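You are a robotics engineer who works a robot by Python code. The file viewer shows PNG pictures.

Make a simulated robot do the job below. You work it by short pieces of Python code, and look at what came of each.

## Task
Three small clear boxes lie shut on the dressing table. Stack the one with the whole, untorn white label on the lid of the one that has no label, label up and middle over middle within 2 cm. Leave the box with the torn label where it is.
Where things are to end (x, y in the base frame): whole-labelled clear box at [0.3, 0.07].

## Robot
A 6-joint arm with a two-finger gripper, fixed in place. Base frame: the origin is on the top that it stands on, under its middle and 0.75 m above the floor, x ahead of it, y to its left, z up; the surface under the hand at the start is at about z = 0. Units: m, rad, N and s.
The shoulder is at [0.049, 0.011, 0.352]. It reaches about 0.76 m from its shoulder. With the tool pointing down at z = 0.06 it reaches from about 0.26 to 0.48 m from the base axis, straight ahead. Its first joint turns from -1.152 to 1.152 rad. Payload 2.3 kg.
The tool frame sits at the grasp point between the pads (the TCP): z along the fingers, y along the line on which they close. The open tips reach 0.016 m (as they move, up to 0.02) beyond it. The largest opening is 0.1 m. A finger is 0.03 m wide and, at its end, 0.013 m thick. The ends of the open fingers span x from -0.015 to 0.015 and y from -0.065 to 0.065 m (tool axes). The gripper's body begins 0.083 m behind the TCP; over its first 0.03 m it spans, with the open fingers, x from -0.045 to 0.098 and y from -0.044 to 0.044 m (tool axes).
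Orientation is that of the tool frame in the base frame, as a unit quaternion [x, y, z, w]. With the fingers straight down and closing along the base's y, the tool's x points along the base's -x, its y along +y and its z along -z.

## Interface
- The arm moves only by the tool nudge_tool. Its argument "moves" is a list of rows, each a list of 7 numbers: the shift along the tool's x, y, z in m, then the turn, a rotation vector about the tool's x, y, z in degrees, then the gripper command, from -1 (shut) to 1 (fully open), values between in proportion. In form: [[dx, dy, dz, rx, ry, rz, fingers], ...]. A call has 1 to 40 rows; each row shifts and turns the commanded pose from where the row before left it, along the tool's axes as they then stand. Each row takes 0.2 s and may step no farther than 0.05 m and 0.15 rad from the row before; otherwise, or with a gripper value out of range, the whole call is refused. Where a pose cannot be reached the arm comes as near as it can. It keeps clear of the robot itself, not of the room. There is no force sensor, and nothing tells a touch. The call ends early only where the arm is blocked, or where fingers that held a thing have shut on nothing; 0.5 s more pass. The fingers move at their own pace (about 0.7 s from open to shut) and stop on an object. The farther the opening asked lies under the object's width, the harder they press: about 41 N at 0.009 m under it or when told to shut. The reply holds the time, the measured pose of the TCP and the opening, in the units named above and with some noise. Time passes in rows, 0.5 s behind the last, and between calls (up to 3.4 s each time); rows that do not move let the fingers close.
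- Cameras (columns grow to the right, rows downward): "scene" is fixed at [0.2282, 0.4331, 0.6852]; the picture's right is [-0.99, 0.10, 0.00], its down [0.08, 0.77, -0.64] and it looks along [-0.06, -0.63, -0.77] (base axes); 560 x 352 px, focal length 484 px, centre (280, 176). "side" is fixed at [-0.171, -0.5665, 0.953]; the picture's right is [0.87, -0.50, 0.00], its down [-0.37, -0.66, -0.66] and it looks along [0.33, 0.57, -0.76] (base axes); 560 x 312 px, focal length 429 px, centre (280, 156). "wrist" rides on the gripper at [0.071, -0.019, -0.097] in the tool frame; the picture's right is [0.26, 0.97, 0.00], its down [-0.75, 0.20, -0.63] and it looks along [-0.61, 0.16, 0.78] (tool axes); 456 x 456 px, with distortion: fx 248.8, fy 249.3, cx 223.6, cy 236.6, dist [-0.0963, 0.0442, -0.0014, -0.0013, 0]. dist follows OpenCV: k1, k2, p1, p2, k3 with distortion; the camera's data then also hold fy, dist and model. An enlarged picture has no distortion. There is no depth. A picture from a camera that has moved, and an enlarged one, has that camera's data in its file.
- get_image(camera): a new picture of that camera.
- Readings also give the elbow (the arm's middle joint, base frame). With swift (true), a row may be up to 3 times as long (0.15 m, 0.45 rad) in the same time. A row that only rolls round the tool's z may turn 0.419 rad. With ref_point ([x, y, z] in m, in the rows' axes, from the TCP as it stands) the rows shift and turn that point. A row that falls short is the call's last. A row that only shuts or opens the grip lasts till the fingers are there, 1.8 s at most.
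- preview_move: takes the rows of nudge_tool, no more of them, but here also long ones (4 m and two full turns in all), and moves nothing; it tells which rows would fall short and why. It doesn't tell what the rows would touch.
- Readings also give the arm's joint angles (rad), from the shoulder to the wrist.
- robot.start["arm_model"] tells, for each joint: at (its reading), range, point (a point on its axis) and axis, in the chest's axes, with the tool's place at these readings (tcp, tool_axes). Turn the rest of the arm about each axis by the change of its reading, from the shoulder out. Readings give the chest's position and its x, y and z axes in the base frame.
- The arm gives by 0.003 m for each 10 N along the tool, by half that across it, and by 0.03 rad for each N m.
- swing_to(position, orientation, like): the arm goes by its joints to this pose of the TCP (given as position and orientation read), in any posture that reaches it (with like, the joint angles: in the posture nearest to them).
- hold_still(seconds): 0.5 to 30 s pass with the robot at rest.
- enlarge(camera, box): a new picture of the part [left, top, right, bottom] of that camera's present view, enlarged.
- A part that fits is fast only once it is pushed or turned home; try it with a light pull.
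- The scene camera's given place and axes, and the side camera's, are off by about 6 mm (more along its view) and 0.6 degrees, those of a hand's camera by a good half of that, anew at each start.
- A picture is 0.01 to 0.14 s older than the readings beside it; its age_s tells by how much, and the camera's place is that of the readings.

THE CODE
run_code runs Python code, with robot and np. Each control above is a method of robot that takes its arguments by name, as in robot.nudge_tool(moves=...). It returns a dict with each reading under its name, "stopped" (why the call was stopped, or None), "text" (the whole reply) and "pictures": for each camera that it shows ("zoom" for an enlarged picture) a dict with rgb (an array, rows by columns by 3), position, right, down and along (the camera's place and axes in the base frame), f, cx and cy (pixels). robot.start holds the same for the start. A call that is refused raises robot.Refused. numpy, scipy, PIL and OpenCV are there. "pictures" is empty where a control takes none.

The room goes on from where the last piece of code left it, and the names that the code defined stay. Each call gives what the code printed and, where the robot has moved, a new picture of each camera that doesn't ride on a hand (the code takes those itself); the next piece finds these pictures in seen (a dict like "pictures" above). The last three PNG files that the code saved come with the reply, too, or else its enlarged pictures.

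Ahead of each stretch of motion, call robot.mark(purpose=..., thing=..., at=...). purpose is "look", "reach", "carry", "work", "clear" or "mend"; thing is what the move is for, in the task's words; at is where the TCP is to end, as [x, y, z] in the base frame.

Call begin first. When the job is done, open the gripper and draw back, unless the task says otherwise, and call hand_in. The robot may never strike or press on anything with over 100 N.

Request:
begin()

```text
The code runs in /workdir/runs/start0.
t: 0.0
position: [0.3281, 0.0728, 0.2815]
orientation: [0.0, 1.0, 0.0, 0.0]
opening: 0.0999
joint angles: [-0.22, 0.209, 0.0, 2.089, 0.0, 0.843, 0.22]
elbow: [0.1354, 0.0301, 0.6378]
chest position: [0.0007, -0.0003, 0.3512]
chest axes: [[1.0, 0.0, 0.0], [0.0, 1.0, 0.0], [0.0, 0.0, 1.0]]
at 0 s; pictures: scene, side
```

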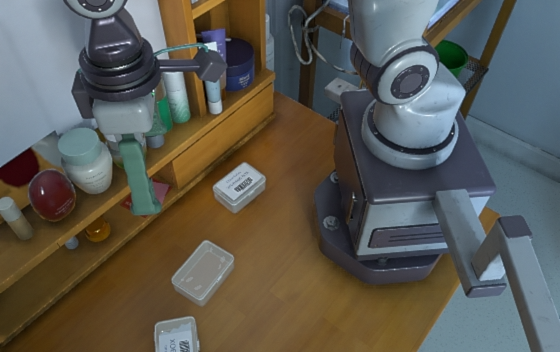

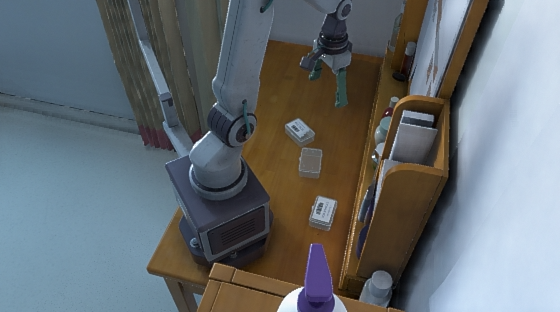

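```python
from PIL import Image
print(robot.start.keys())
print(robot.start['arm_model'])
def save(p,name,s=1):
    im=Image.fromarray(np.asarray(p['rgb']).astype(np.uint8))
    if s!=1: im=im.resize((im.width*s,im.height*s),Image.LANCZOS)
    im.save(name)
r=robot.get_image(camera='wrist')
w0=r['pictures']['wrist']
print({k:v for k,v in w0.items() if k!='rgb'})
save(w0,'w0.png',2)
zA=robot.enlarge(camera='scene',box=[200,150,280,225])['pictures']['zoom']
zC=robot.enlarge(camera='scene',box=[140,285,220,352])['pictures']['zoom']
save(zA,'zA.png');save(zC,'zC.png')
print({k:v for k,v in zA.items() if k!='rgb'},zA['rgb'].shape)
```

```text
dict_keys(['stopped', 'text', 't', 'position', 'orientation', 'opening', 'joint angles', 'elbow', 'chest position', 'chest axes', 'pictures', 'arm_model'])
{'at': [-0.21956, 0.20996, 0.0, 2.08916, 0.0, 0.84247, 0.21956], 'range': [[-1.11701, 1.11701], [-1.46608, 2.05949], [0.0, 0.0], [0.03491, 2.56563], [-2.86234, 2.86234], [-2.00713, 2.00713], [-3.00197, 3.00197]], 'point': [[0.0, 0.0, -0.112], [0.0488, 0.0109, 0.0], [0.0669, 0.0149, 0.0872], [0.1341, 0.0299, 0.2851], [0.2077, 0.0463, 0.2528], [0.328, 0.0732, 0.1428], [0.328, 0.0732, 0.0798]], 'axis': [[0.0, 0.0, -1.0], [-0.2178, 0.976, 0.0], [0.0, 0.0, 0.0], [-0.2178, 0.976, 0.0], [0.7284, 0.1626, -0.6656], [-0.2178, 0.976, 0.0], [0.0, 0.0, -1.0]], 'slides': [False, False, False, False, False, False, False], 'tcp': [0.328, 0.0732, -0.0702], 'tool_axes': [[-1.0, 0.0, 0.0], [0.0, 1.0, 0.0], [0.0, 0.0, -1.0]]}
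{'position': array([0.2579, 0.0549, 0.3779]), 'right': array([-2.568e-01,  9.665e-01,  6.000e-04]), 'down': array([0.7506, 0.199 , 0.63  ]), 'along': array([ 0.6088,  0.1622, -0.7766]), 'f': 248.8, 'cx': 223.6, 'cy': 236.6, 'fy': 249.3, 'dist': array([-0.0963,  0.0442, -0.0014, -0.0013,  0.    ]), 'model': 'radial', 'age_s': 0.015}
{'position': array([0.2282, 0.4331, 0.6852]), 'right': array([-0.9948,  0.1018,  0.    ]), 'down': array([ 0.0784,  0.7666, -0.6373]), 'along': array([-0.0648, -0.634 , -0.7706]), 'f': 2269.5, 'cx': 467.7, 'cy': 122.0, 'age_s': 0.037} (352, 560, 3)
at 0 s; pictures: w0.png, zA.png, zC.png
```

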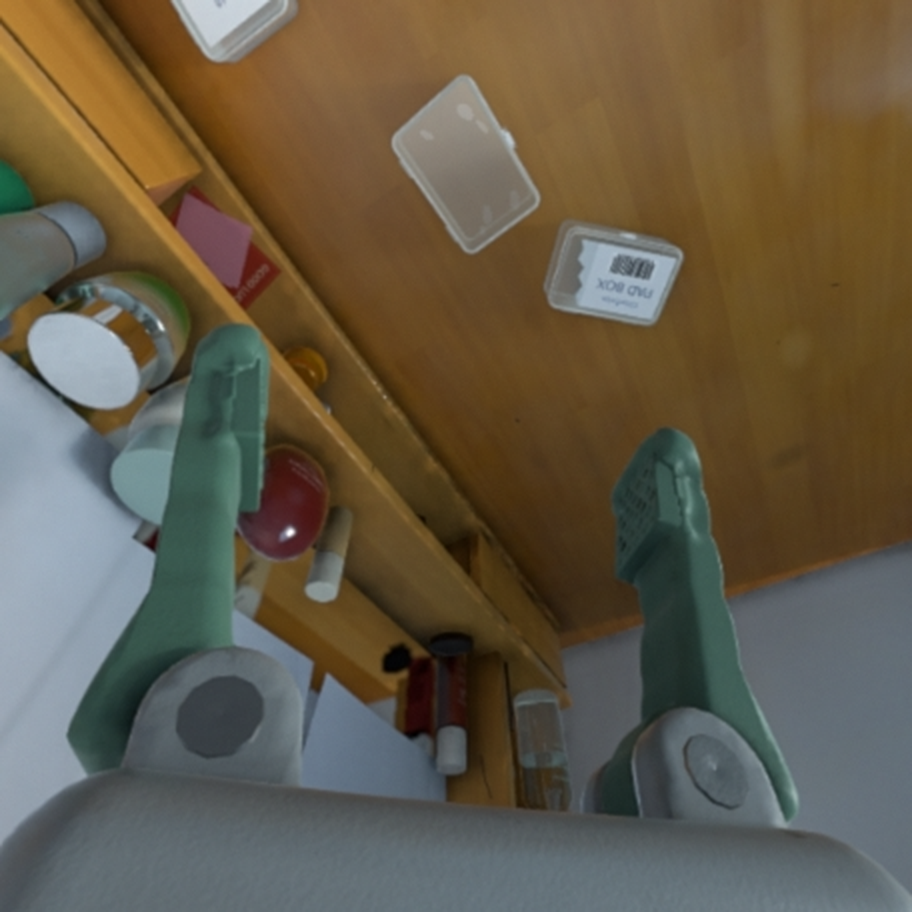

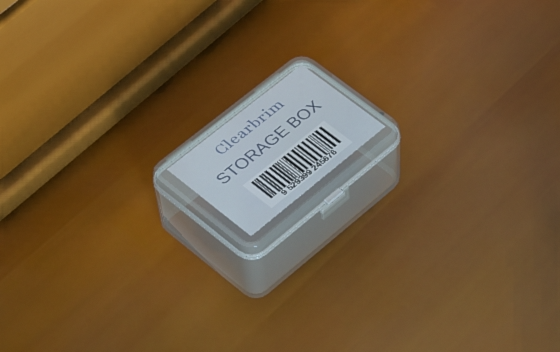

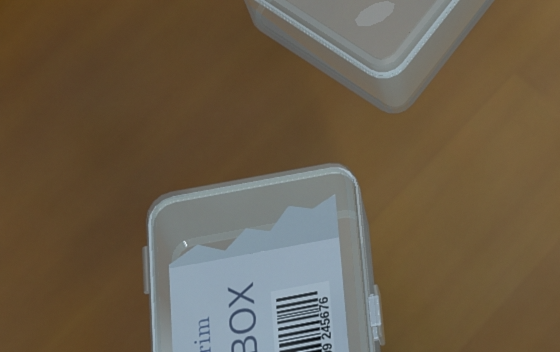

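```python
zB=robot.enlarge(camera='scene',box=[160,232,250,312])['pictures']['zoom']
sA=robot.enlarge(camera='side',box=[290,188,356,238])['pictures']['zoom']
sB=robot.enlarge(camera='side',box=[278,138,344,188])['pictures']['zoom']
save(zB,'zB.png',2);save(sA,'sA.png',2);save(sB,'sB.png',2)
for p in (zB,sA,sB): print({k:v for k,v in p.items() if k!='rgb'},p['rgb'].shape)
```

```text
{'position': array([0.2282, 0.4331, 0.6852]), 'right': array([-0.9948,  0.1018,  0.    ]), 'down': array([ 0.0784,  0.7666, -0.6373]), 'along': array([-0.0648, -0.634 , -0.7706]), 'f': 2127.6, 'cx': 610.0, 'cy': -246.4, 'age_s': 0.037} (352, 560, 3)
{'position': array([-0.171 , -0.5665,  0.953 ]), 'right': array([ 0.8683, -0.4961,  0.    ]), 'down': array([-0.3749, -0.6561, -0.655 ]), 'along': array([ 0.325 ,  0.5687, -0.7556]), 'f': 2674.5, 'cx': 11.7, 'cy': -199.7, 'age_s': 0.047} (312, 560, 3)
{'position': array([-0.171 , -0.5665,  0.953 ]), 'right': array([ 0.8683, -0.4961,  0.    ]), 'down': array([-0.3749, -0.6561, -0.655 ]), 'along': array([ 0.325 ,  0.5687, -0.7556]), 'f': 2674.5, 'cx': 86.6, 'cy': 112.3, 'age_s': 0.047} (312, 560, 3)
at 0 s; pictures: zB.png, sA.png, sB.png
```

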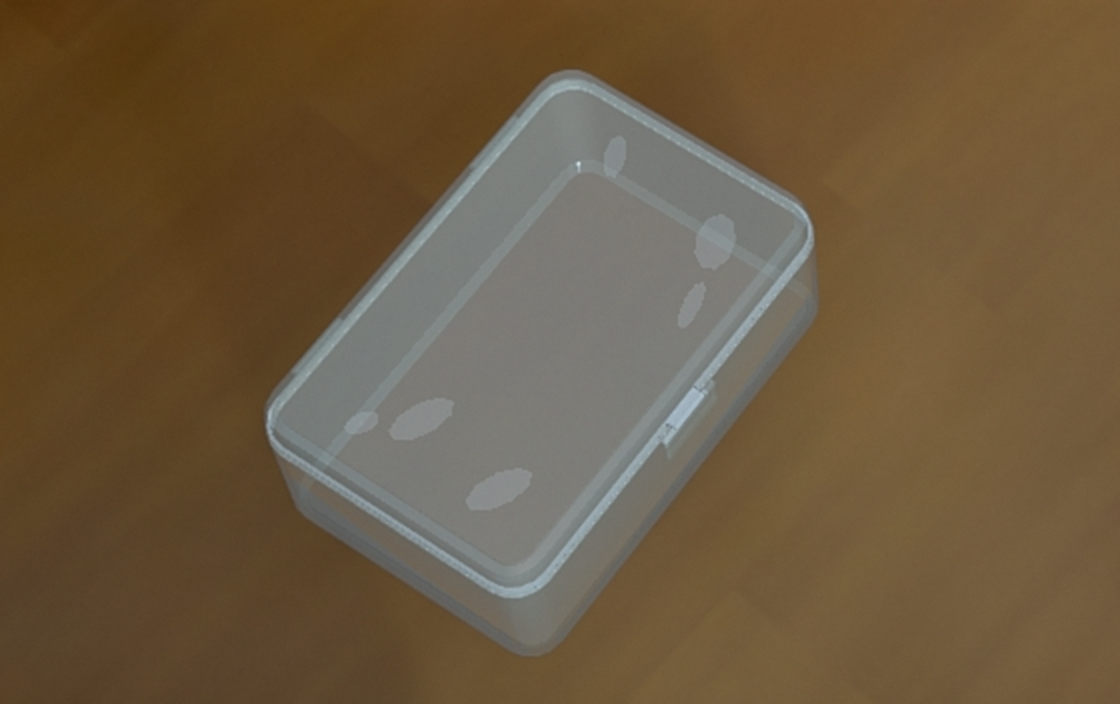

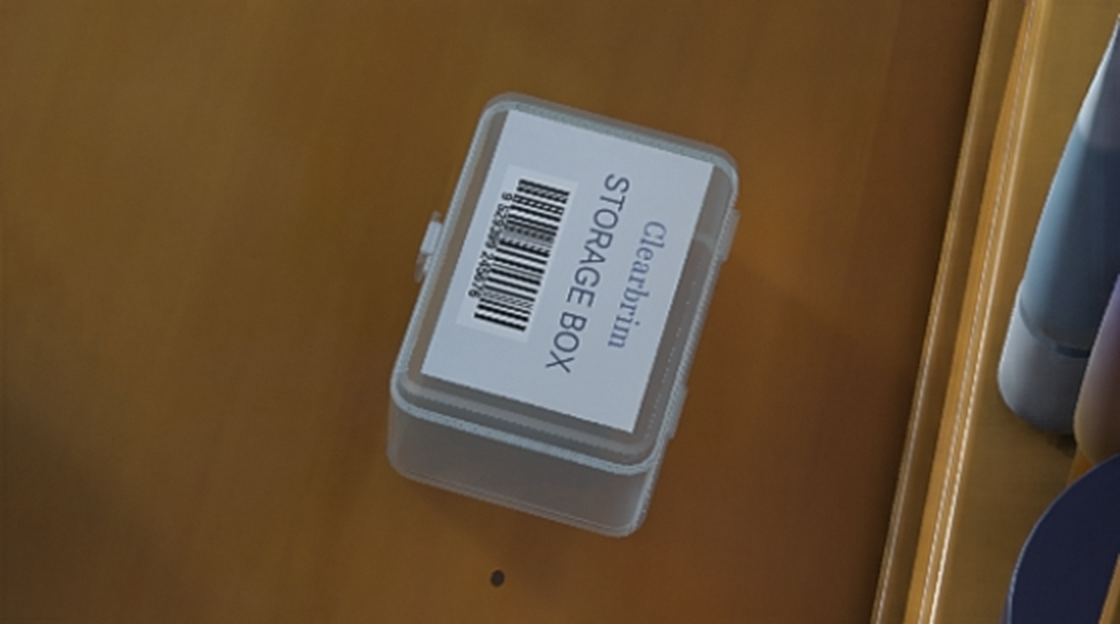

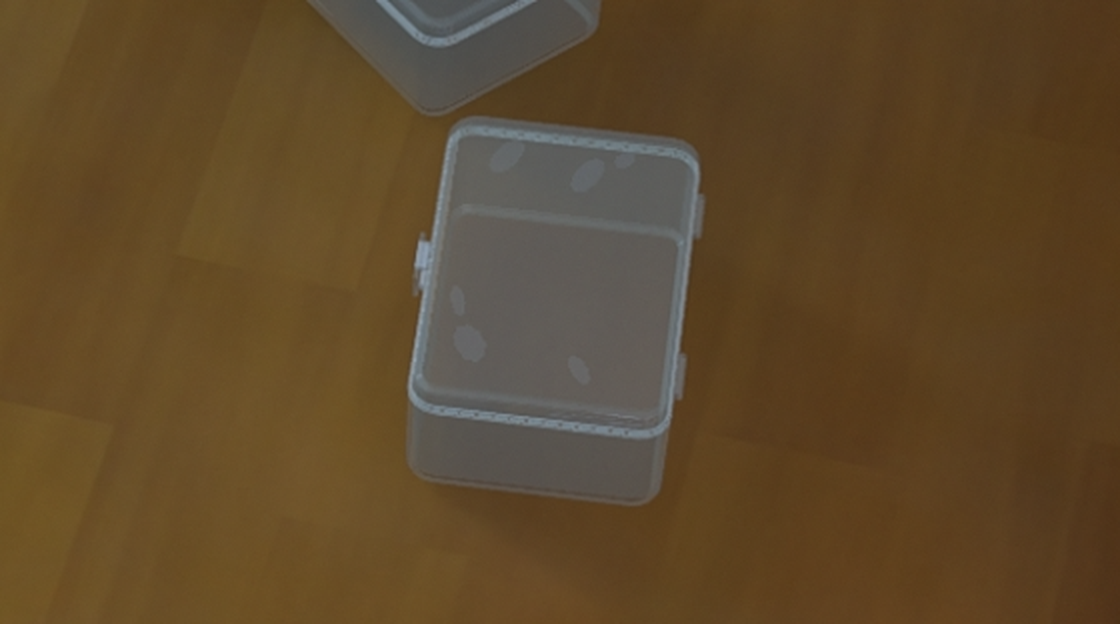

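```python
wB=robot.enlarge(camera='wrist',box=[180,27,290,137])['pictures']['zoom']
wA=robot.enlarge(camera='wrist',box=[70,0,170,100])['pictures']['zoom']
save(wB,'wB.png',2);save(wA,'wA.png',2);save(zA,'zA.png',2)
for p in (wB,wA): print({k:v for k,v in p.items() if k!='rgb'},p['rgb'].shape)
```

```text
{'position': array([0.2579, 0.0549, 0.3779]), 'right': array([-2.568e-01,  9.665e-01,  6.000e-04]), 'down': array([0.7506, 0.199 , 0.63  ]), 'along': array([ 0.6088,  0.1622, -0.7766]), 'f': 955.0, 'cx': 180.6, 'cy': 842.4, 'age_s': 0.015} (456, 456, 3)
{'position': array([0.2579, 0.0549, 0.3779]), 'right': array([-2.568e-01,  9.665e-01,  6.000e-04]), 'down': array([0.7506, 0.199 , 0.63  ]), 'along': array([ 0.6088,  0.1622, -0.7766]), 'f': 1051.5, 'cx': 684.3, 'cy': 1047.6, 'age_s': 0.015} (456, 456, 3)
at 0 s; pictures: wB.png, wA.png, zA.png
```

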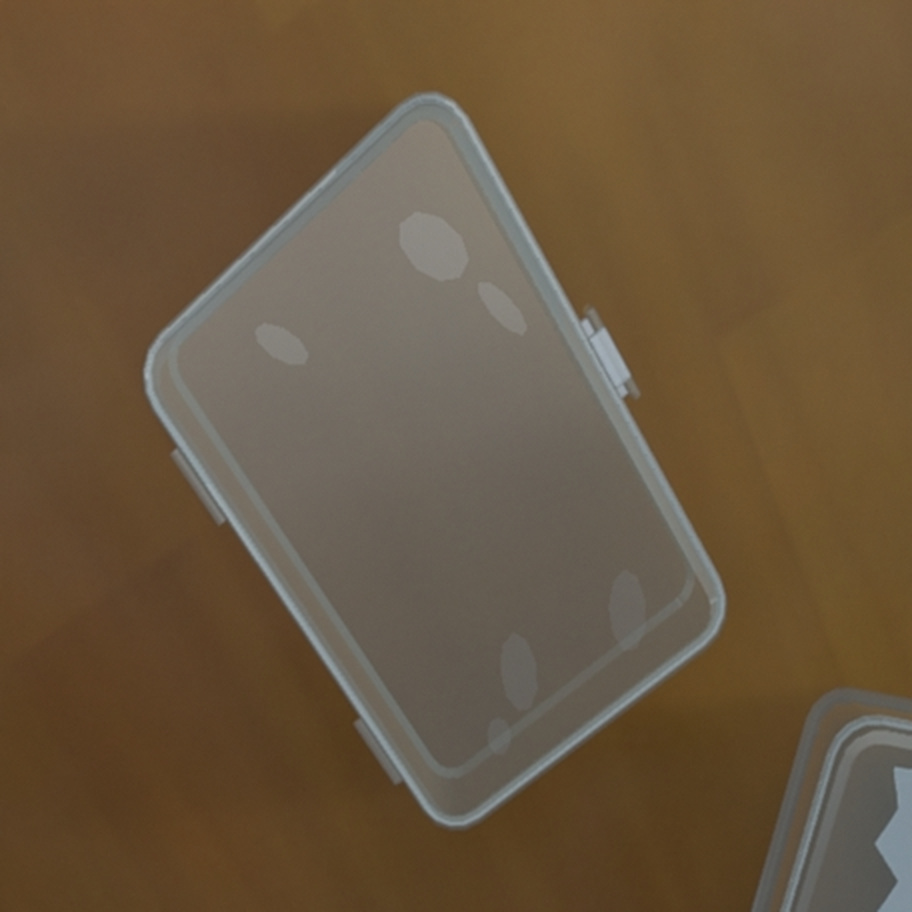

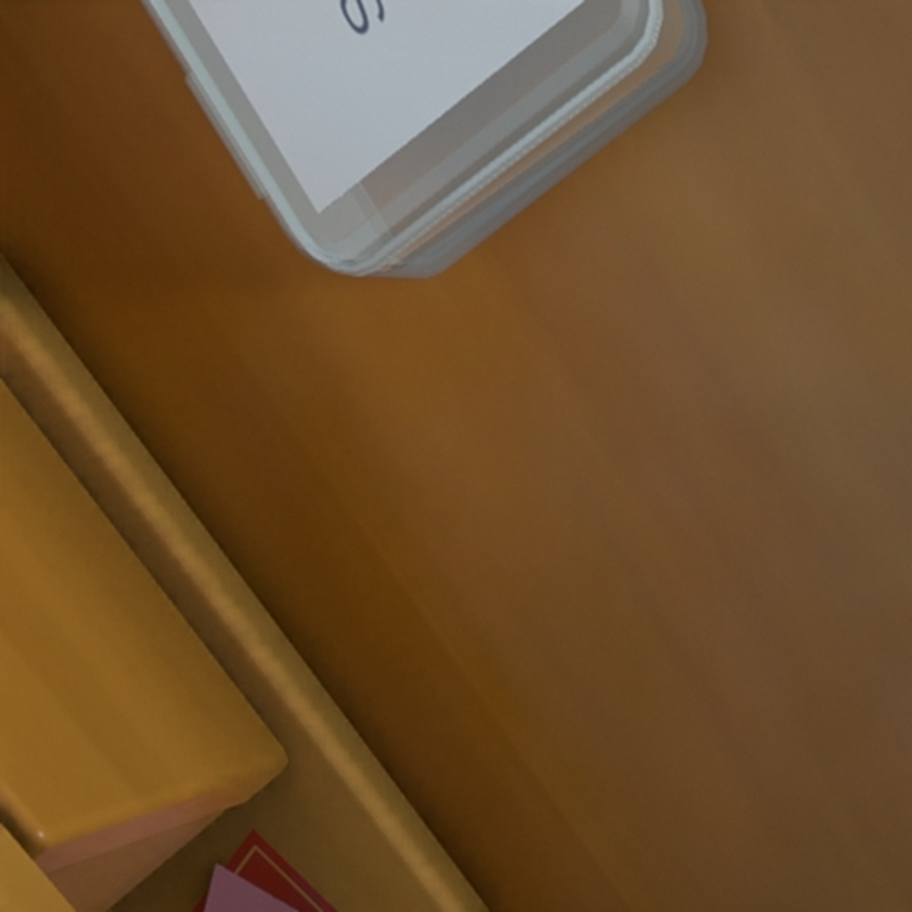

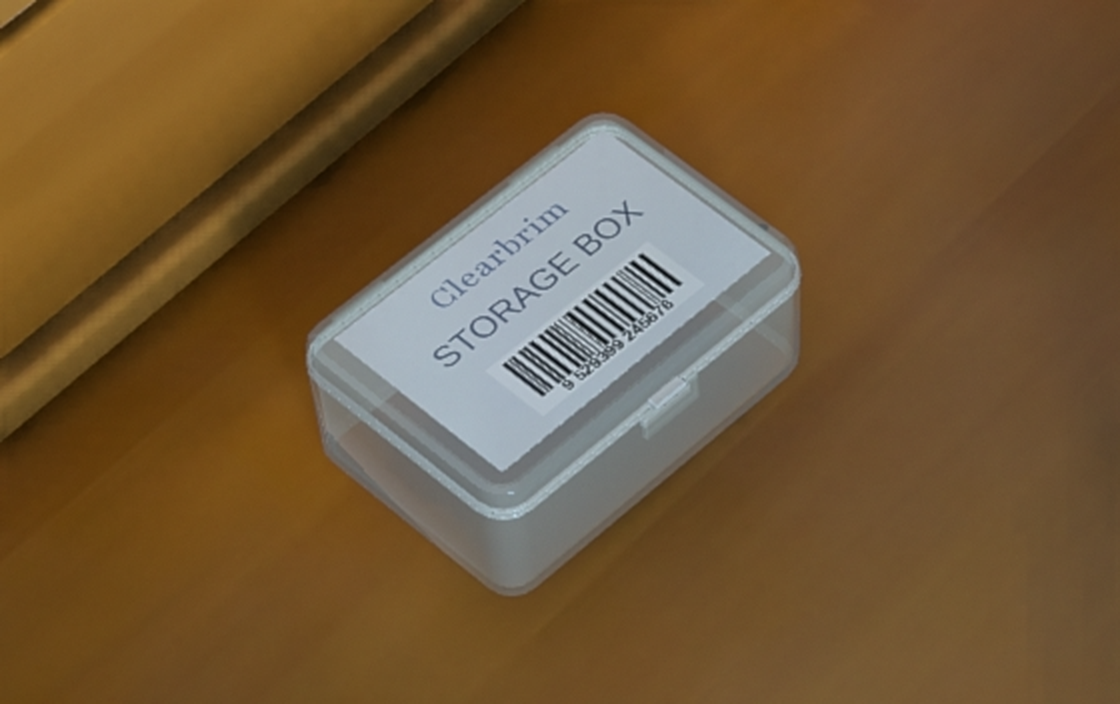

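```python
np.set_printoptions(precision=4,suppress=True)
def ray(p,u,v,s=1):
    u=u/s;v=v/s
    if 'dist' in p:
        import cv2
        K=np.array([[p['f'],0,p['cx']],[0,p['fy'],p['cy']],[0,0,1]])
        x,y=cv2.undistortPoints(np.array([[[u,v]]],float),K,np.array(p['dist']))[0,0]
    else:
        x=(u-p['cx'])/p['f'];y=(v-p['cy'])/p['f']
    d=np.array(p['along'])+x*np.array(p['right'])+y*np.array(p['down'])
    return np.array(p['position']),d/np.linalg.norm(d)
def tri(*rs):
    A=np.zeros((3,3));b=np.zeros(3)
    for o,d in rs:
        M=np.eye(3)-np.outer(d,d);A+=M;b+=M@o
    x=np.linalg.solve(A,b)
    return x,np.array([np.linalg.norm(np.cross(x-o,d)) for o,d in rs])
def onz(r,z):
    o,d=r;return o+d*(z-o[2])/d[2]
# label corners of A: TL,TR,BR,BL
zAc=[(334,339),(607,131),(771,252),(502,471)]
sAc=[(714,165),(633,432),(421,373),(510,110)]
LA=[]
for a,b in zip(zAc,sAc):
    x,e=tri(ray(zA,*a,2),ray(sA,*b,2));LA.append(x);print(x,e)
LA=np.array(LA);print('A centre',LA.mean(0))
print('TL 3 views',tri(ray(zA,*zAc[0],2),ray(sA,*sAc[0],2),ray(wA,319,213,2)))
print('B spots')
for a,b,c in [((614,157),(579,369),(281,344)),((714,241),(469,343),(433,246)),((691,305),(458,300),(502,308)),((499,489),(507,155),(627,609)),((422,418),(587,175),(518,671)),((361,422),(624,160),(499,736))]:
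    print(tri(ray(zB,*a,2),ray(sB,*b,2),ray(wB,*c,2)),tri(ray(zB,*a,2),ray(sB,*b,2))[0],tri(ray(zB,*a,2),ray(wB,*c,2))[0])
```

```text
[ 0.2779 -0.0843  0.0381] [0.0074 0.0074]
[ 0.2264 -0.1298  0.0379] [0.0068 0.0068]
[ 0.1975 -0.0973  0.0377] [0.0073 0.0073]
[ 0.2488 -0.0517  0.0379] [0.0074 0.0074]
A centre [ 0.2376 -0.0908  0.0379]
TL 3 views (array([ 0.2773, -0.0799,  0.0357]), array([0.0108, 0.0056, 0.0076]))
B spots
(array([0.2862, 0.044 , 0.0385]), array([0.0098, 0.0064, 0.0064])) [0.2874 0.0401 0.038 ] [0.2871 0.0504 0.0602]
(array([0.2693, 0.0623, 0.0388]), array([0.0097, 0.0067, 0.0062])) [0.2703 0.0585 0.0378] [0.2711 0.0676 0.0595]
(array([0.2736, 0.0741, 0.0389]), array([0.0095, 0.0066, 0.006 ])) [0.2747 0.0704 0.0378] [0.2753 0.0786 0.0582]
(array([0.3055, 0.105 , 0.0398]), array([0.0094, 0.0064, 0.0058])) [0.3071 0.1018 0.0382] [0.3063 0.1077 0.055 ]
(array([0.3183, 0.091 , 0.0396]), array([0.0096, 0.0065, 0.006 ])) [0.3198 0.0876 0.0383] [0.3186 0.0943 0.0556]
(array([0.3283, 0.0908, 0.0395]), array([0.0098, 0.0065, 0.0061])) [0.3298 0.0873 0.0383] [0.3283 0.0942 0.0554]
at 0 s; pictures: none, as the robot has not moved
```

```python
n=np.array([0.663,-0.749,0])
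cA_sc=np.mean([onz(ray(zA,*a,2),0.035) for a in zAc],0);cA_si=np.mean([onz(ray(sA,*a,2),0.035) for a in sAc],0)
print(cA_sc,cA_si)
for a in [(0,445),(530,0)]:
    x=onz(ray(zA,*a,2),0);print(x,(x-cA_sc)@n)
for a in [(988,0),(870,622)]:
    x=onz(ray(sA,*a,2),0.005);print(x,(x-cA_si)@n)
zG=robot.enlarge(camera='scene',box=[60,100,240,225])['pictures']['zoom']
sG=robot.enlarge(camera='side',box=[280,30,400,115])['pictures']['zoom']
sS=robot.enlarge(camera='side',box=[260,80,480,300])['pictures']['zoom']
save(zG,'zG.png',2);save(sG,'sG.png',2);save(sS,'sS.png',2)
```

```text
[ 0.2444 -0.0967  0.035 ] [ 0.2314 -0.0882  0.035 ]
[ 0.3514 -0.0996  0.    ] 0.0730910148913252
[ 0.2467 -0.2037  0.    ] 0.0815713255155777
[ 0.3635 -0.0595  0.005 ] 0.06611525464651943
[ 0.2497 -0.1737  0.005 ] 0.07621415927149408
at 0 s; pictures: zG.png, sG.png, sS.png
```

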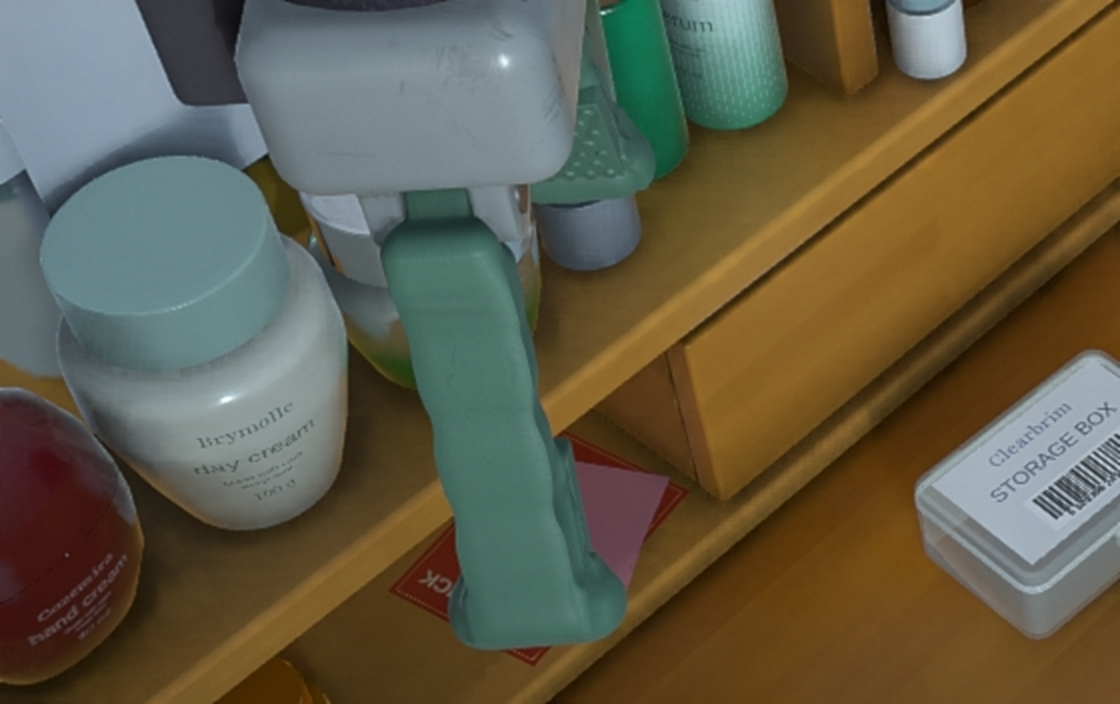

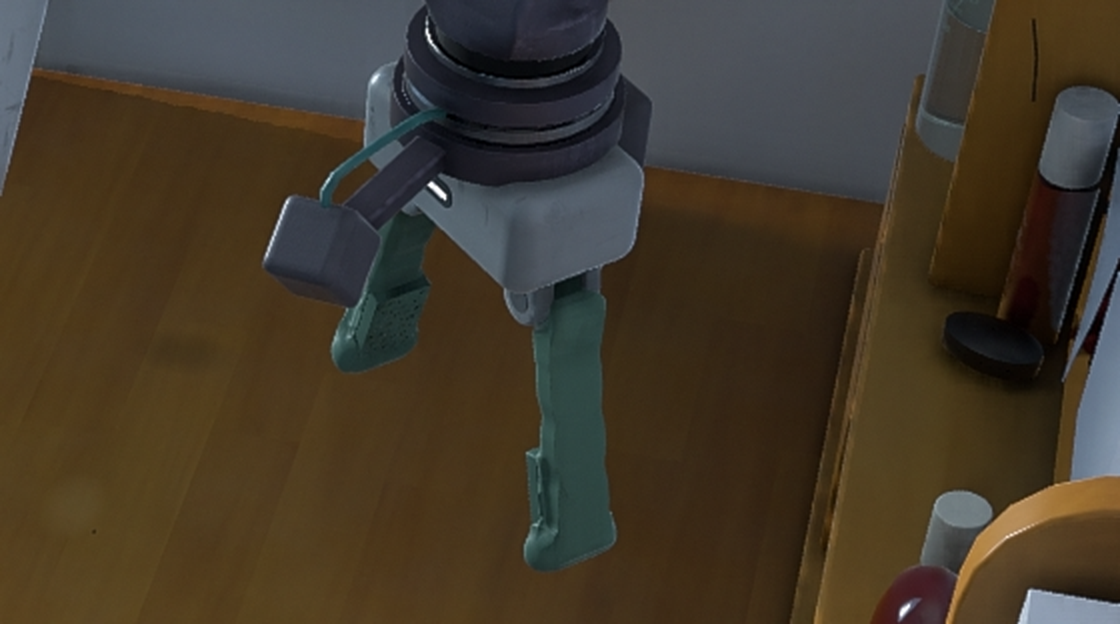

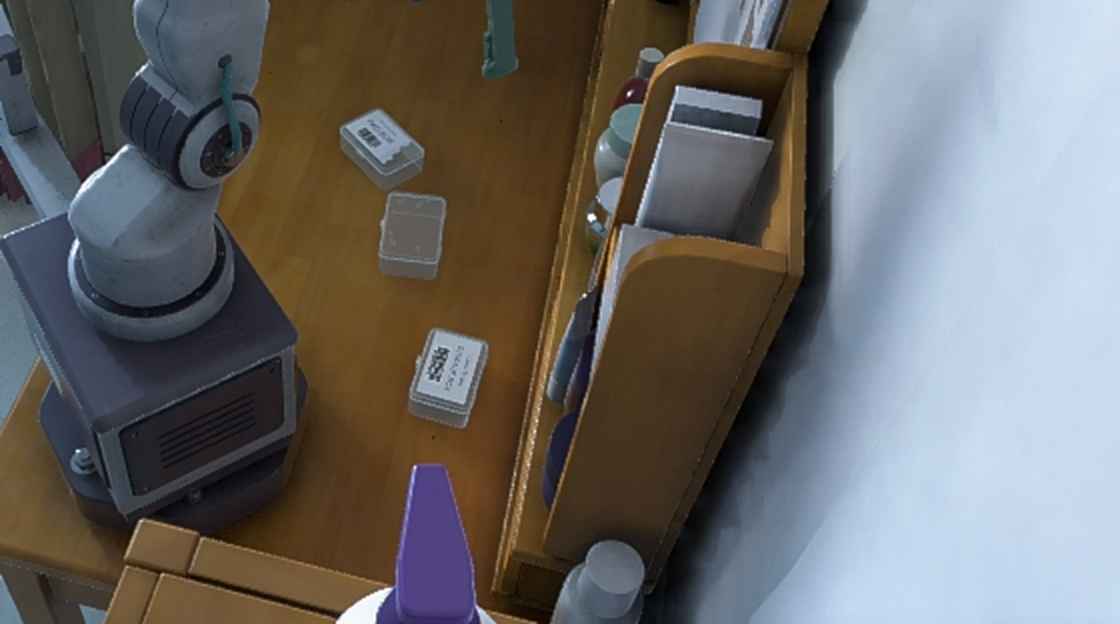

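```python
from scipy.spatial.transform import Rotation as Rot
from scipy.optimize import least_squares
def proj(p,X,s=1):
    d=np.asarray(X)-np.array(p['position'])
    z=d@np.array(p['along']);x=d@np.array(p['right'])/z;y=d@np.array(p['down'])/z
    if 'dist' in p:
        k1,k2,p1,p2,k3=p['dist'];r2=x*x+y*y;k=1+k1*r2+k2*r2*r2
        x,y=x*k+2*p1*x*y+p2*(r2+2*x*x),y*k+p1*(r2+2*y*y)+2*p2*x*y
    return np.stack([p['cx']+p['f']*x,p['cy']+p.get('fy',p['f'])*y],-1)*s
T=np.array([0.328,0.073,0.2812])
for nm,p in (('zG',zG),('sG',sG)):
    for y in (0.064,0.051,-0.051,-0.064):
        print(nm,y,[proj(p,T+[x,y,-0.016],2) for x in (-0.015,0,0.015)])
for y in (0.057,-0.057): print('w',proj(w0,T+[-0.015,y,-0.016],2))
print(onz(ray(sG,94,531,2),0),onz(ray(w0,835,285,2),0),onz(ray(w0,517,421,2),0))
wC=robot.enlarge(camera='wrist',box=[262,90,352,180])['pictures']['zoom']
sC=robot.enlarge(camera='side',box=[270,108,336,158])['pictures']['zoom']
zS=robot.enlarge(camera='scene',box=[130,0,330,180])['pictures']['zoom']
save(wC,'wC.png',2);save(sC,'sC.png',2);save(zS,'zS.png',2)
```

```text
zG 0.064 [array([675.7848, 682.7664]), array([594.1118, 689.6   ]), array([512.1237, 696.4599])]
zG 0.051 [array([678.6564, 625.892 ]), array([598.3006, 632.5081]), array([517.6397, 639.1493])]
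zG -0.051 [array([698.3489, 235.8594]), array([627.0194, 241.079 ]), array([555.4495, 246.3161])]
zG -0.064 [array([700.5471, 192.3234]), array([630.2243, 197.3973]), array([559.6679, 202.4881])]
sG 0.064 [array([327.7398, 362.6379]), array([364.6781, 348.8183]), array([401.2849, 335.1226])]
sG 0.051 [array([348.1484, 383.8394]), array([385.2482, 369.8285]), array([422.0129, 355.9441])]
sG -0.051 [array([518.6292, 560.9432]), array([557.0285, 545.2835]), array([595.0612, 529.7732])]
sG -0.064 [array([541.7721, 584.9852]), array([580.3409, 569.0946]), array([618.5388, 553.3568])]
w [660.9686 419.0845]
w [227.6132 314.3777]
[0.3452 0.3601 0.    ] [0.2948 0.3783 0.    ] [0.4794 0.1793 0.    ]
at 0 s; pictures: wC.png, sC.png, zS.png
```

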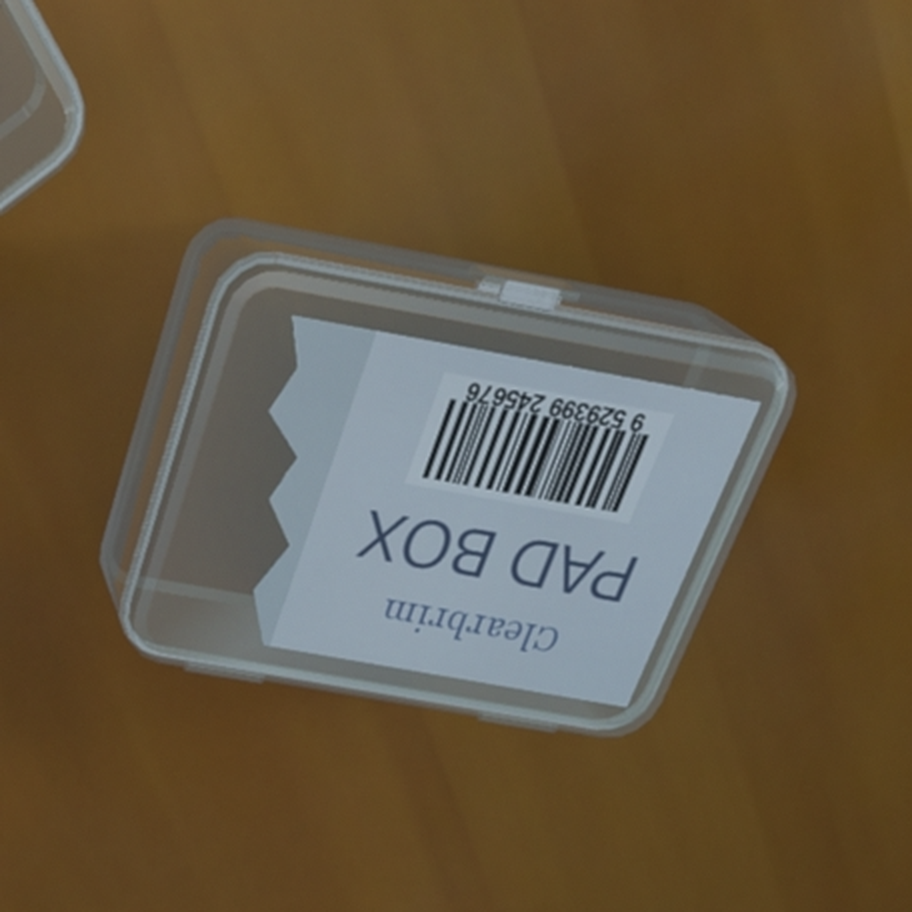

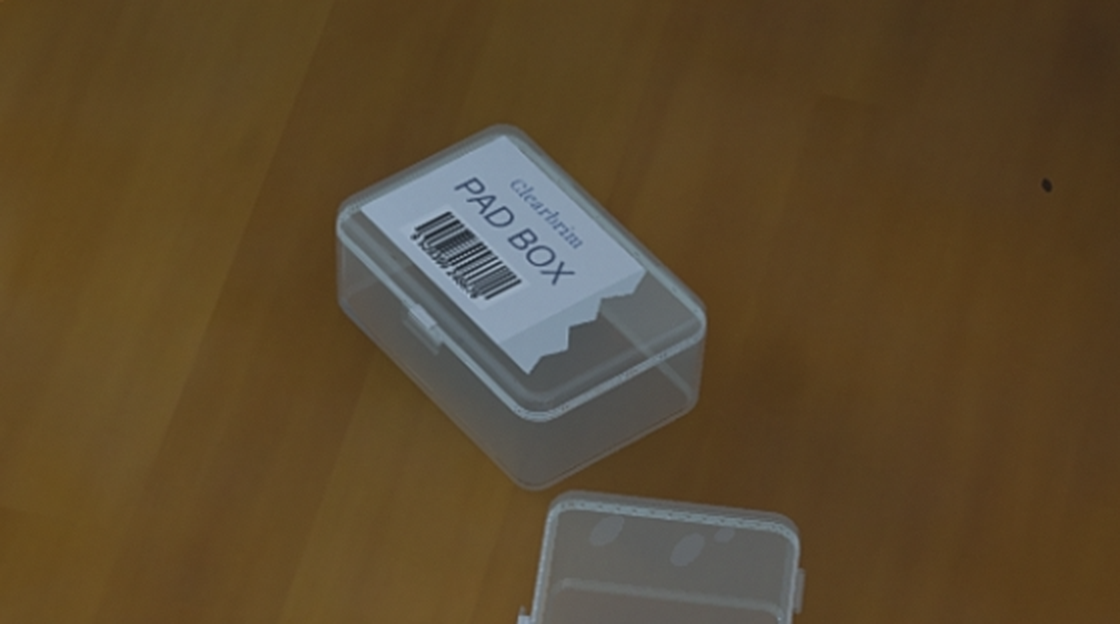

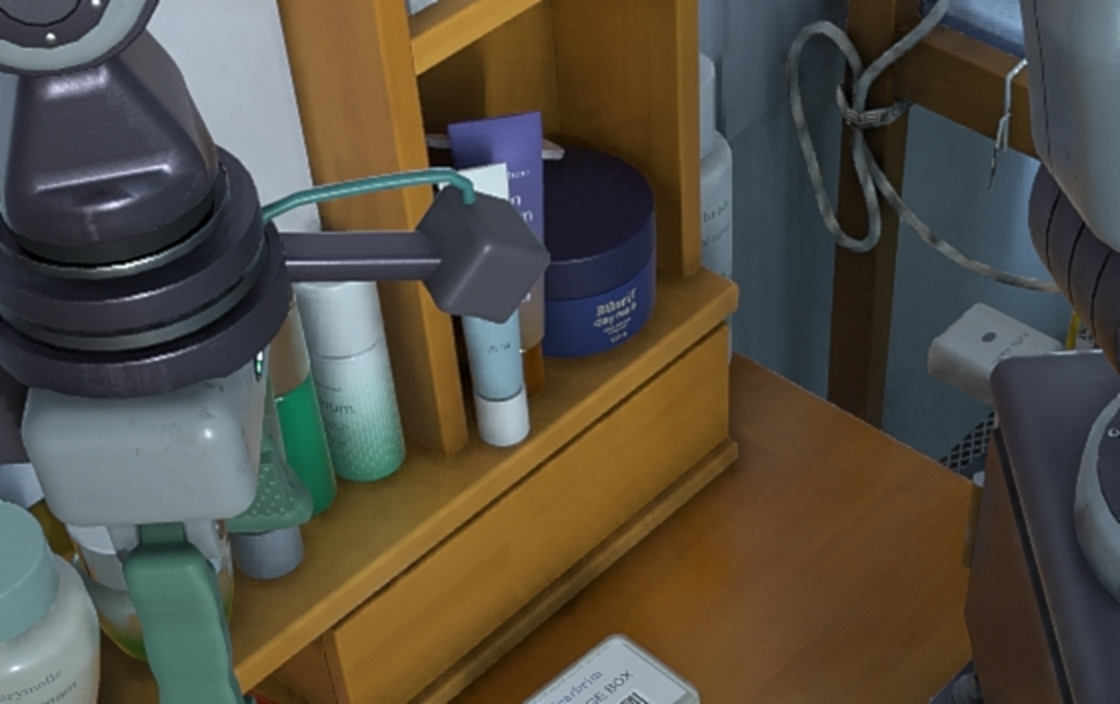

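```python
def adj(p,c):
    q=dict(p);B=np.array([p['right'],p['down'],p['along']]).T
    q['position']=np.array(p['position'])+B@c[:3]
    B2=B@Rot.from_rotvec(c[3:6]).as_matrix()
    q['right'],q['down'],q['along']=B2.T
    return q
for p in (zA,zB,zC,zG,zS):p['cam']=0
for p in (sA,sB,sC,sG,sS):p['cam']=1
for p in (w0,wA,wB,wC):p['cam']=2
# each: (list of (pic,u,v,scale), tag)
pts=[]
for i,(a,b) in enumerate(zip(zAc,sAc)):
    o=[(zA,*a,2),(sA,*b,2)]
    if i==0:o.append((wA,319,213,2))
    pts.append((o,'A'))
for a,b,c in [((614,157),(579,369),(281,344)),((714,241),(469,343),(433,246)),((691,305),(458,300),(502,308)),((499,489),(507,155),(627,609)),((422,418),(587,175),(518,671)),((361,422),(624,160),(499,736))]:
    pts.append(([(zB,*a,2),(sB,*b,2),(wB,*c,2)],'B'))
pts.append(([(wC,627,707,2),(sC,503,135,2)],'C'))
pts.append(([(wC,760,402,2),(sC,358,208,2)],'C'))
pts.append(([(wC,291,316,2),(sC,529,375,2),(zC,336,194,1)],'f'))
pts.append(([(w0,517,421,2),(sC,1047,185,2)],'T'))
known=[(zG,538,643,T+[0,0.064,-0.015],8),(zG,580,197,T+[0,-0.051,-0.015],8),(sG,575,561,T+[0,-0.063,-0.015],5),(sG,382,363,T+[0,0.052,-0.015],5)]
def BA(pts,known,verbose=True):
    X0=np.array([tri(*[ray(*o) for o in os])[0] for os,t in pts])
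    def res(v):
        C=v[:18].reshape(3,6);H=dict(zip('ABC',v[18:21]));H['T']=0;X=v[21:].reshape(-1,3);r=[]
        for k,s in enumerate((1,1,0.55)):
            r+=list(C[k]/(s*np.array([.004,.004,.007,.007,.007,.007])))
        for (os,t),x in zip(pts,X):
            for p,u,w,s in os:
                r+=list((proj(adj(p,C[p['cam']]),x,s)-[u,w])/s/1.0)
            if t in H:r.append((x[2]-H[t])/0.0003)
        for p,u,w,x,sg in known:
            r+=list((proj(adj(p,C[p['cam']]),x,2)-[u,w])/sg)
        return np.array(r)
    s=least_squares(res,np.r_[np.zeros(18),[.035]*3,X0.ravel()],x_scale=0.005)
    C=s.x[:18].reshape(3,6);X=s.x[21:].reshape(-1,3)
    sd=np.sqrt(np.diag(np.linalg.inv(s.jac.T@s.jac)))
    print('cost',s.cost,'\nC',C,'\nH',s.x[18:21],sd[18:24]);
    return C,X
C,X=BA(pts,known);print(X)
LA=X[:4];print('A',LA.mean(0),np.degrees(np.arctan2(*(LA[0]-LA[1]+LA[3]-LA[2])[[1,0]])),np.linalg.norm(LA[0]-LA[1]),np.linalg.norm(LA[1]-LA[2]))
```

```text
cost 9.191385705653552 
C [[ 0.0053  0.0032  0.0003 -0.0081  0.0074 -0.0058]
 [-0.0006  0.0015  0.0041  0.0019  0.0014  0.0029]
 [-0.0027 -0.0005 -0.0015  0.0017 -0.0033 -0.0026]] 
H [0.0311 0.0317 0.0317] [0.002  0.0019 0.0026 0.0013 0.0015 0.002 ]
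[[ 0.274  -0.0791  0.031 ]
 [ 0.2221 -0.1245  0.031 ]
 [ 0.1933 -0.0918  0.0311]
 [ 0.2448 -0.0464  0.0311]
 [ 0.2835  0.0454  0.0317]
 [ 0.2665  0.0639  0.0317]
 [ 0.2709  0.0758  0.0317]
 [ 0.3033  0.107   0.0318]
 [ 0.3162  0.0928  0.0317]
 [ 0.3263  0.0927  0.0317]
 [ 0.351   0.2301  0.0317]
 [ 0.3073  0.2258  0.0317]
 [ 0.3137  0.1581  0.0316]
 [ 0.4784  0.1737 -0.    ]]
A [ 0.2336 -0.0854  0.0311] 41.331761049561614 0.06893000736375876 0.04358592470577016
at 0 s; pictures: none, as the robot has not moved
```

```python
from PIL import ImageDraw
def A_(p):return adj(p,C[p['cam']])
cor=np.array([onz(ray(A_(wB),*a,2),0.029) for a in [(430,92),(725,610),(452,828),(145,373)]])
cB=cor.mean(0);print(cor,cB)
d=cor[1]-cor[0]+cor[2]-cor[3];aB=np.degrees(np.arctan2(d[1],d[0]));print(aB,np.linalg.norm(d)/2,np.linalg.norm(cor[1]-cor[2]))
def rr(c,a,L,W,z,r=0.006):
    P=[]
    for k,(sx,sy) in enumerate([(1,1),(-1,1),(-1,-1),(1,-1)]):
        for t in np.linspace(0,np.pi/2,6)+k*np.pi/2:P.append([sx*(L/2-r)+r*np.cos(t),sy*(W/2-r)+r*np.sin(t),z])
    P.append(P[0])
    return Rot.from_euler('z',a,degrees=True).apply(P)+[c[0],c[1],0]
def ov(p,curves,s=2):
    im=Image.fromarray(np.asarray(p['rgb']).astype(np.uint8));im=im.resize((im.width*s,im.height*s),Image.LANCZOS);D=ImageDraw.Draw(im)
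    for c in curves:D.line([tuple(x) for x in proj(A_(p),c,s)],fill=(255,0,0))
    return im
cA=LA.mean(0);aA=41.3
cv=[rr(c,a,0.084,0.057,z) for c,a in((cA,aA),(cB,aB)) for z in (0,0.028)]
ov(zA,cv).save('o1.png');ov(sA,cv).save('o2.png');ov(zB,cv).save('o3.png')
# shelf
for p,a in [(zA,(0,445)),(zA,(530,0)),(zS,(738,458)),(wA,(0,255)),(wA,(487,910))]:
    x=onz(ray(A_(p),*a,2),0);print('foot',x,(x-cA)@n)
def Rtool(yaw,tilt=np.zeros(3)):
    return Rot.from_rotvec(tilt)*Rot.from_euler('z',yaw,degrees=True)*Rot.from_quat([0,1,0,0])
def row(p0,R0,p1,R1,g):
    return [*map(float,R0.inv().apply(np.array(p1)-p0)),*map(float,np.degrees((R0.inv()*R1).as_rotvec())),float(g)]
P0=np.array([0.328,0.073,0.2812]);R0=Rtool(0)
for yaw in (41.3,-48.7):
    R1=Rtool(yaw);p1=np.r_[cA[:2],0.12];p2=np.r_[cA[:2],0.06];p3=np.r_[cA[:2],0.023]
    print(robot.preview_move(moves=[row(P0,R0,p1,R1,1),row(p1,R1,p2,R1,1),row(p2,R1,p3,R1,1)]))
```

```text
[[0.25   0.0588 0.029 ]
 [0.2996 0.1228 0.029 ]
 [0.3429 0.0896 0.029 ]
 [0.2925 0.0261 0.029 ]] [0.2963 0.0743 0.029 ]
51.91495285430312 0.08100658314376187 0.054515685858904935
foot [ 0.339  -0.0845 -0.    ] 0.06914867132363939
foot [ 0.2354 -0.1872  0.    ] 0.0774549899531283
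foot [ 0.1535 -0.2696  0.    ] 0.08486133410149815
foot [ 0.2911 -0.1328  0.    ] 0.07368889721978289
foot [ 0.3554 -0.0687  0.    ] 0.06824482494655813
{'stopped': None, 'text': 'would fall short: row 1, 2 (row 1: joint 3 at its end (1 is at the shoulder); short by 0.049 m and 0.14 rad; another posture of the arm reaches the last pose)', 'would fall short': 'row 1, 2 (row 1: joint 3 at its end (1 is at the shoulder); short by 0.049 m and 0.14 rad; another posture of the arm reaches the last pose)', 'pictures': {}}
{'stopped': None, 'text': 'would fall short: row 1, 2 (row 1: joint 3 at its end (1 is at the shoulder); short by 0.05 m and 0.175 rad; another posture of the arm reaches the last pose)', 'would fall short': 'row 1, 2 (row 1: joint 3 at its end (1 is at the shoulder); short by 0.05 m and 0.175 rad; another posture of the arm reaches the last pose)', 'pictures': {}}
at 0 s; pictures: scene, side, o1.png, o2.png, o3.png
```

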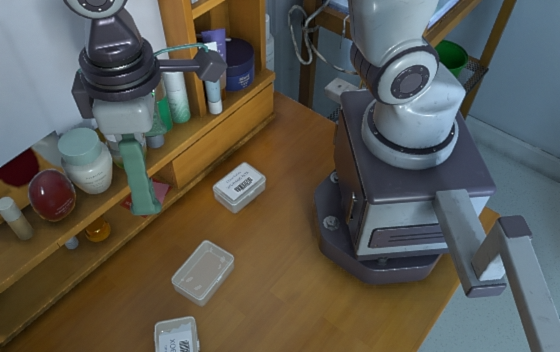

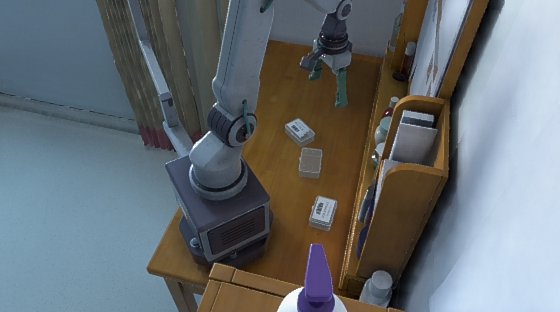

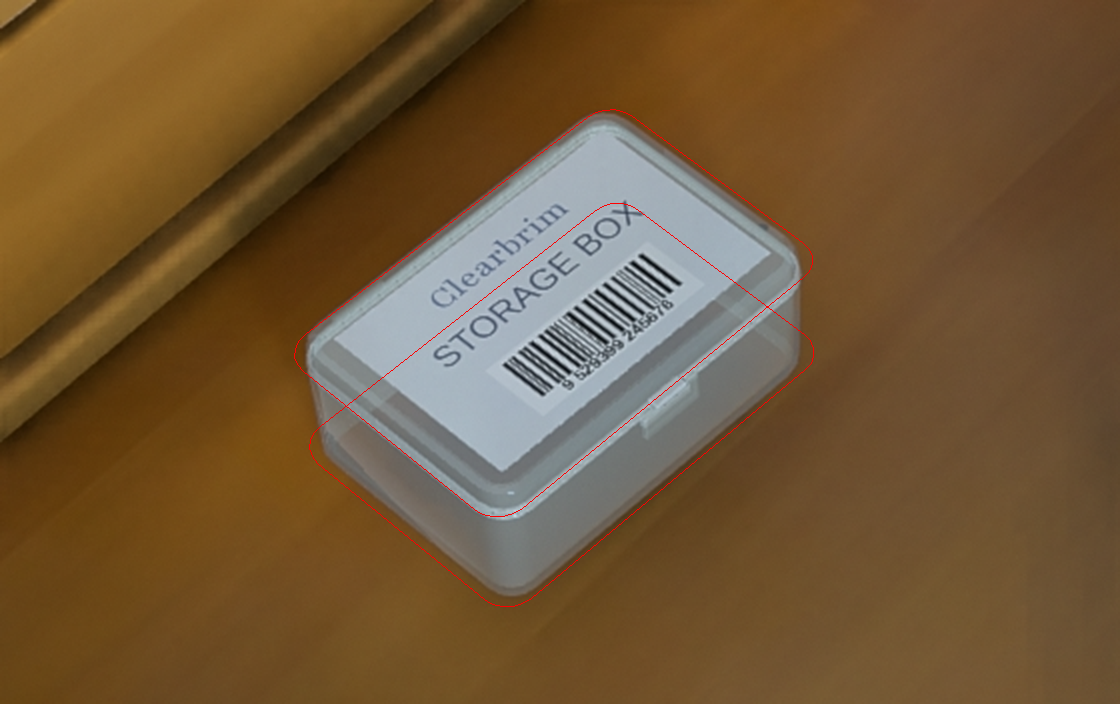

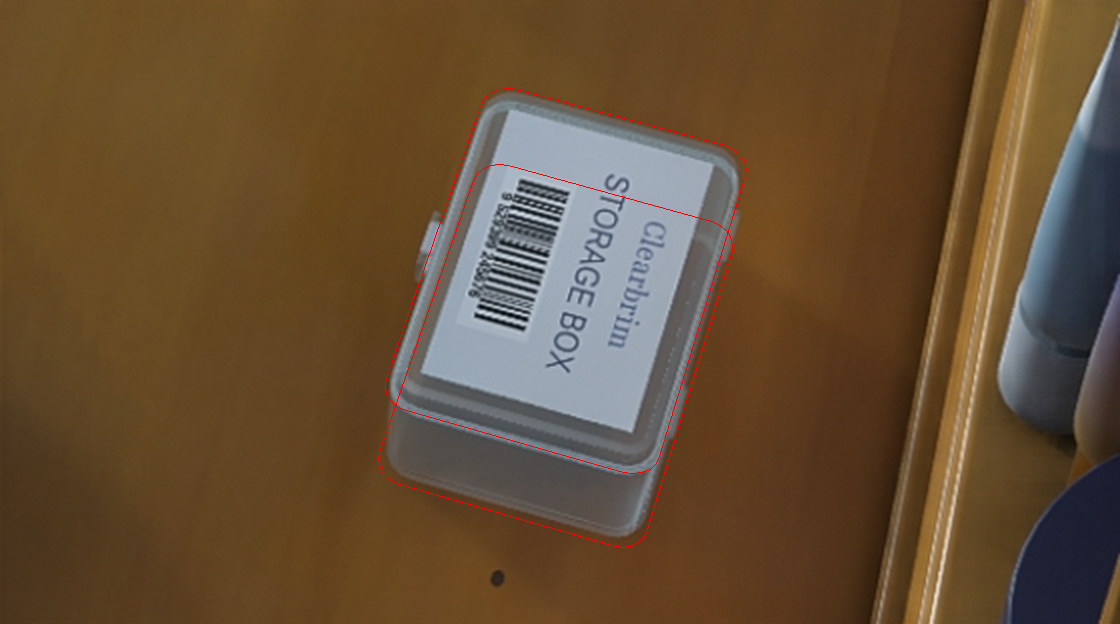

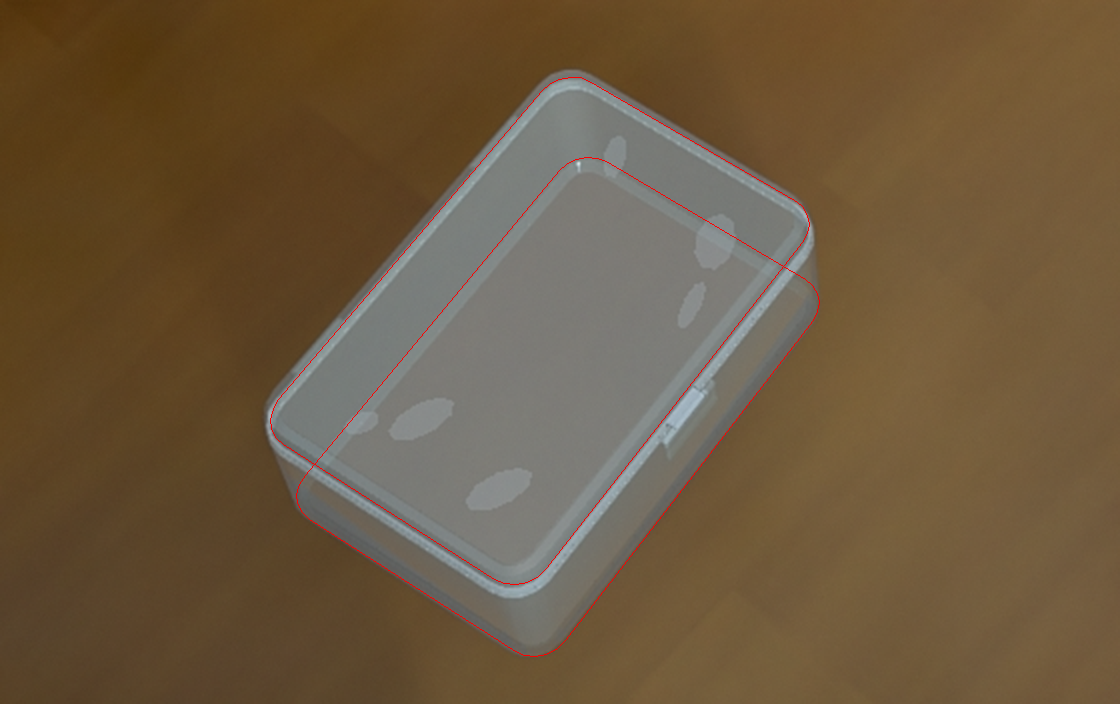

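```python
F0=np.array([0.1535,-0.2696,0]);us=np.array([np.cos(np.radians(44.9)),np.sin(np.radians(44.9)),0]);ns=np.array([us[1],-us[0],0])
def S(x):d=np.asarray(x)-F0;return np.stack([d@us,d@ns,d[...,2]],-1)
def onpl(r,nrm,off):
    o,d=r;return o+d*(off-(o-F0)@nrm)/(d@nrm)
print('A',S(cA),'B',S(cB))
x=onpl(ray(A_(zS),738,286,2),ns,0);print('shelf top corner',S(x));hs=x[2]
print('shelf edge',S(onpl(ray(A_(zS),240,668,2),ns,0)))
for a in [(685,277),(700,268),(447,455),(467,443),(504,446),(365,480),(270,578)]:
    print(a,S(onz(ray(A_(zS),*a,2),hs)))
for a in [(545,548),(625,275),(645,250),(680,237),(790,255),(803,258)]:
    print('near',a,S(onpl(ray(A_(sS),*a,2),us,0.005)))
zT=robot.enlarge(camera='scene',box=[320,0,480,170])['pictures']['zoom']
sT=robot.enlarge(camera='side',box=[170,0,390,160])['pictures']['zoom']
sO=robot.enlarge(camera='side',box=[340,80,470,215])['pictures']['zoom']
save(zT,'zT.png',2);save(sT,'sT.png',2);save(sO,'sO.png',2)
```

```text
A [ 0.1867 -0.0739  0.0311] B [ 0.3439 -0.1429  0.029 ]
shelf top corner [ 0.0004 -0.      0.1119]
shelf edge [0.3056 0.     0.1131]
(685, 277) [0.0113 0.0234 0.1119]
(700, 268) [0.0017 0.0223 0.1119]
(447, 455) [0.1686 0.0239 0.1119]
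(467, 443) [0.1578 0.0225 0.1119]
(504, 446) [0.1489 0.0089 0.1119]
(365, 480) [0.2018 0.0398 0.1119]
(270, 578) [0.2656 0.0281 0.1119]
near (545, 548) [0.005  0.0313 0.0893]
near (625, 275) [0.005  0.0302 0.4225]
near (645, 250) [0.005  0.0365 0.4462]
near (680, 237) [0.005  0.0516 0.4617]
near (790, 255) [0.005  0.1067 0.4644]
near (803, 258) [0.005  0.1132 0.4641]
at 0 s; pictures: zT.png, sT.png, sO.png
```

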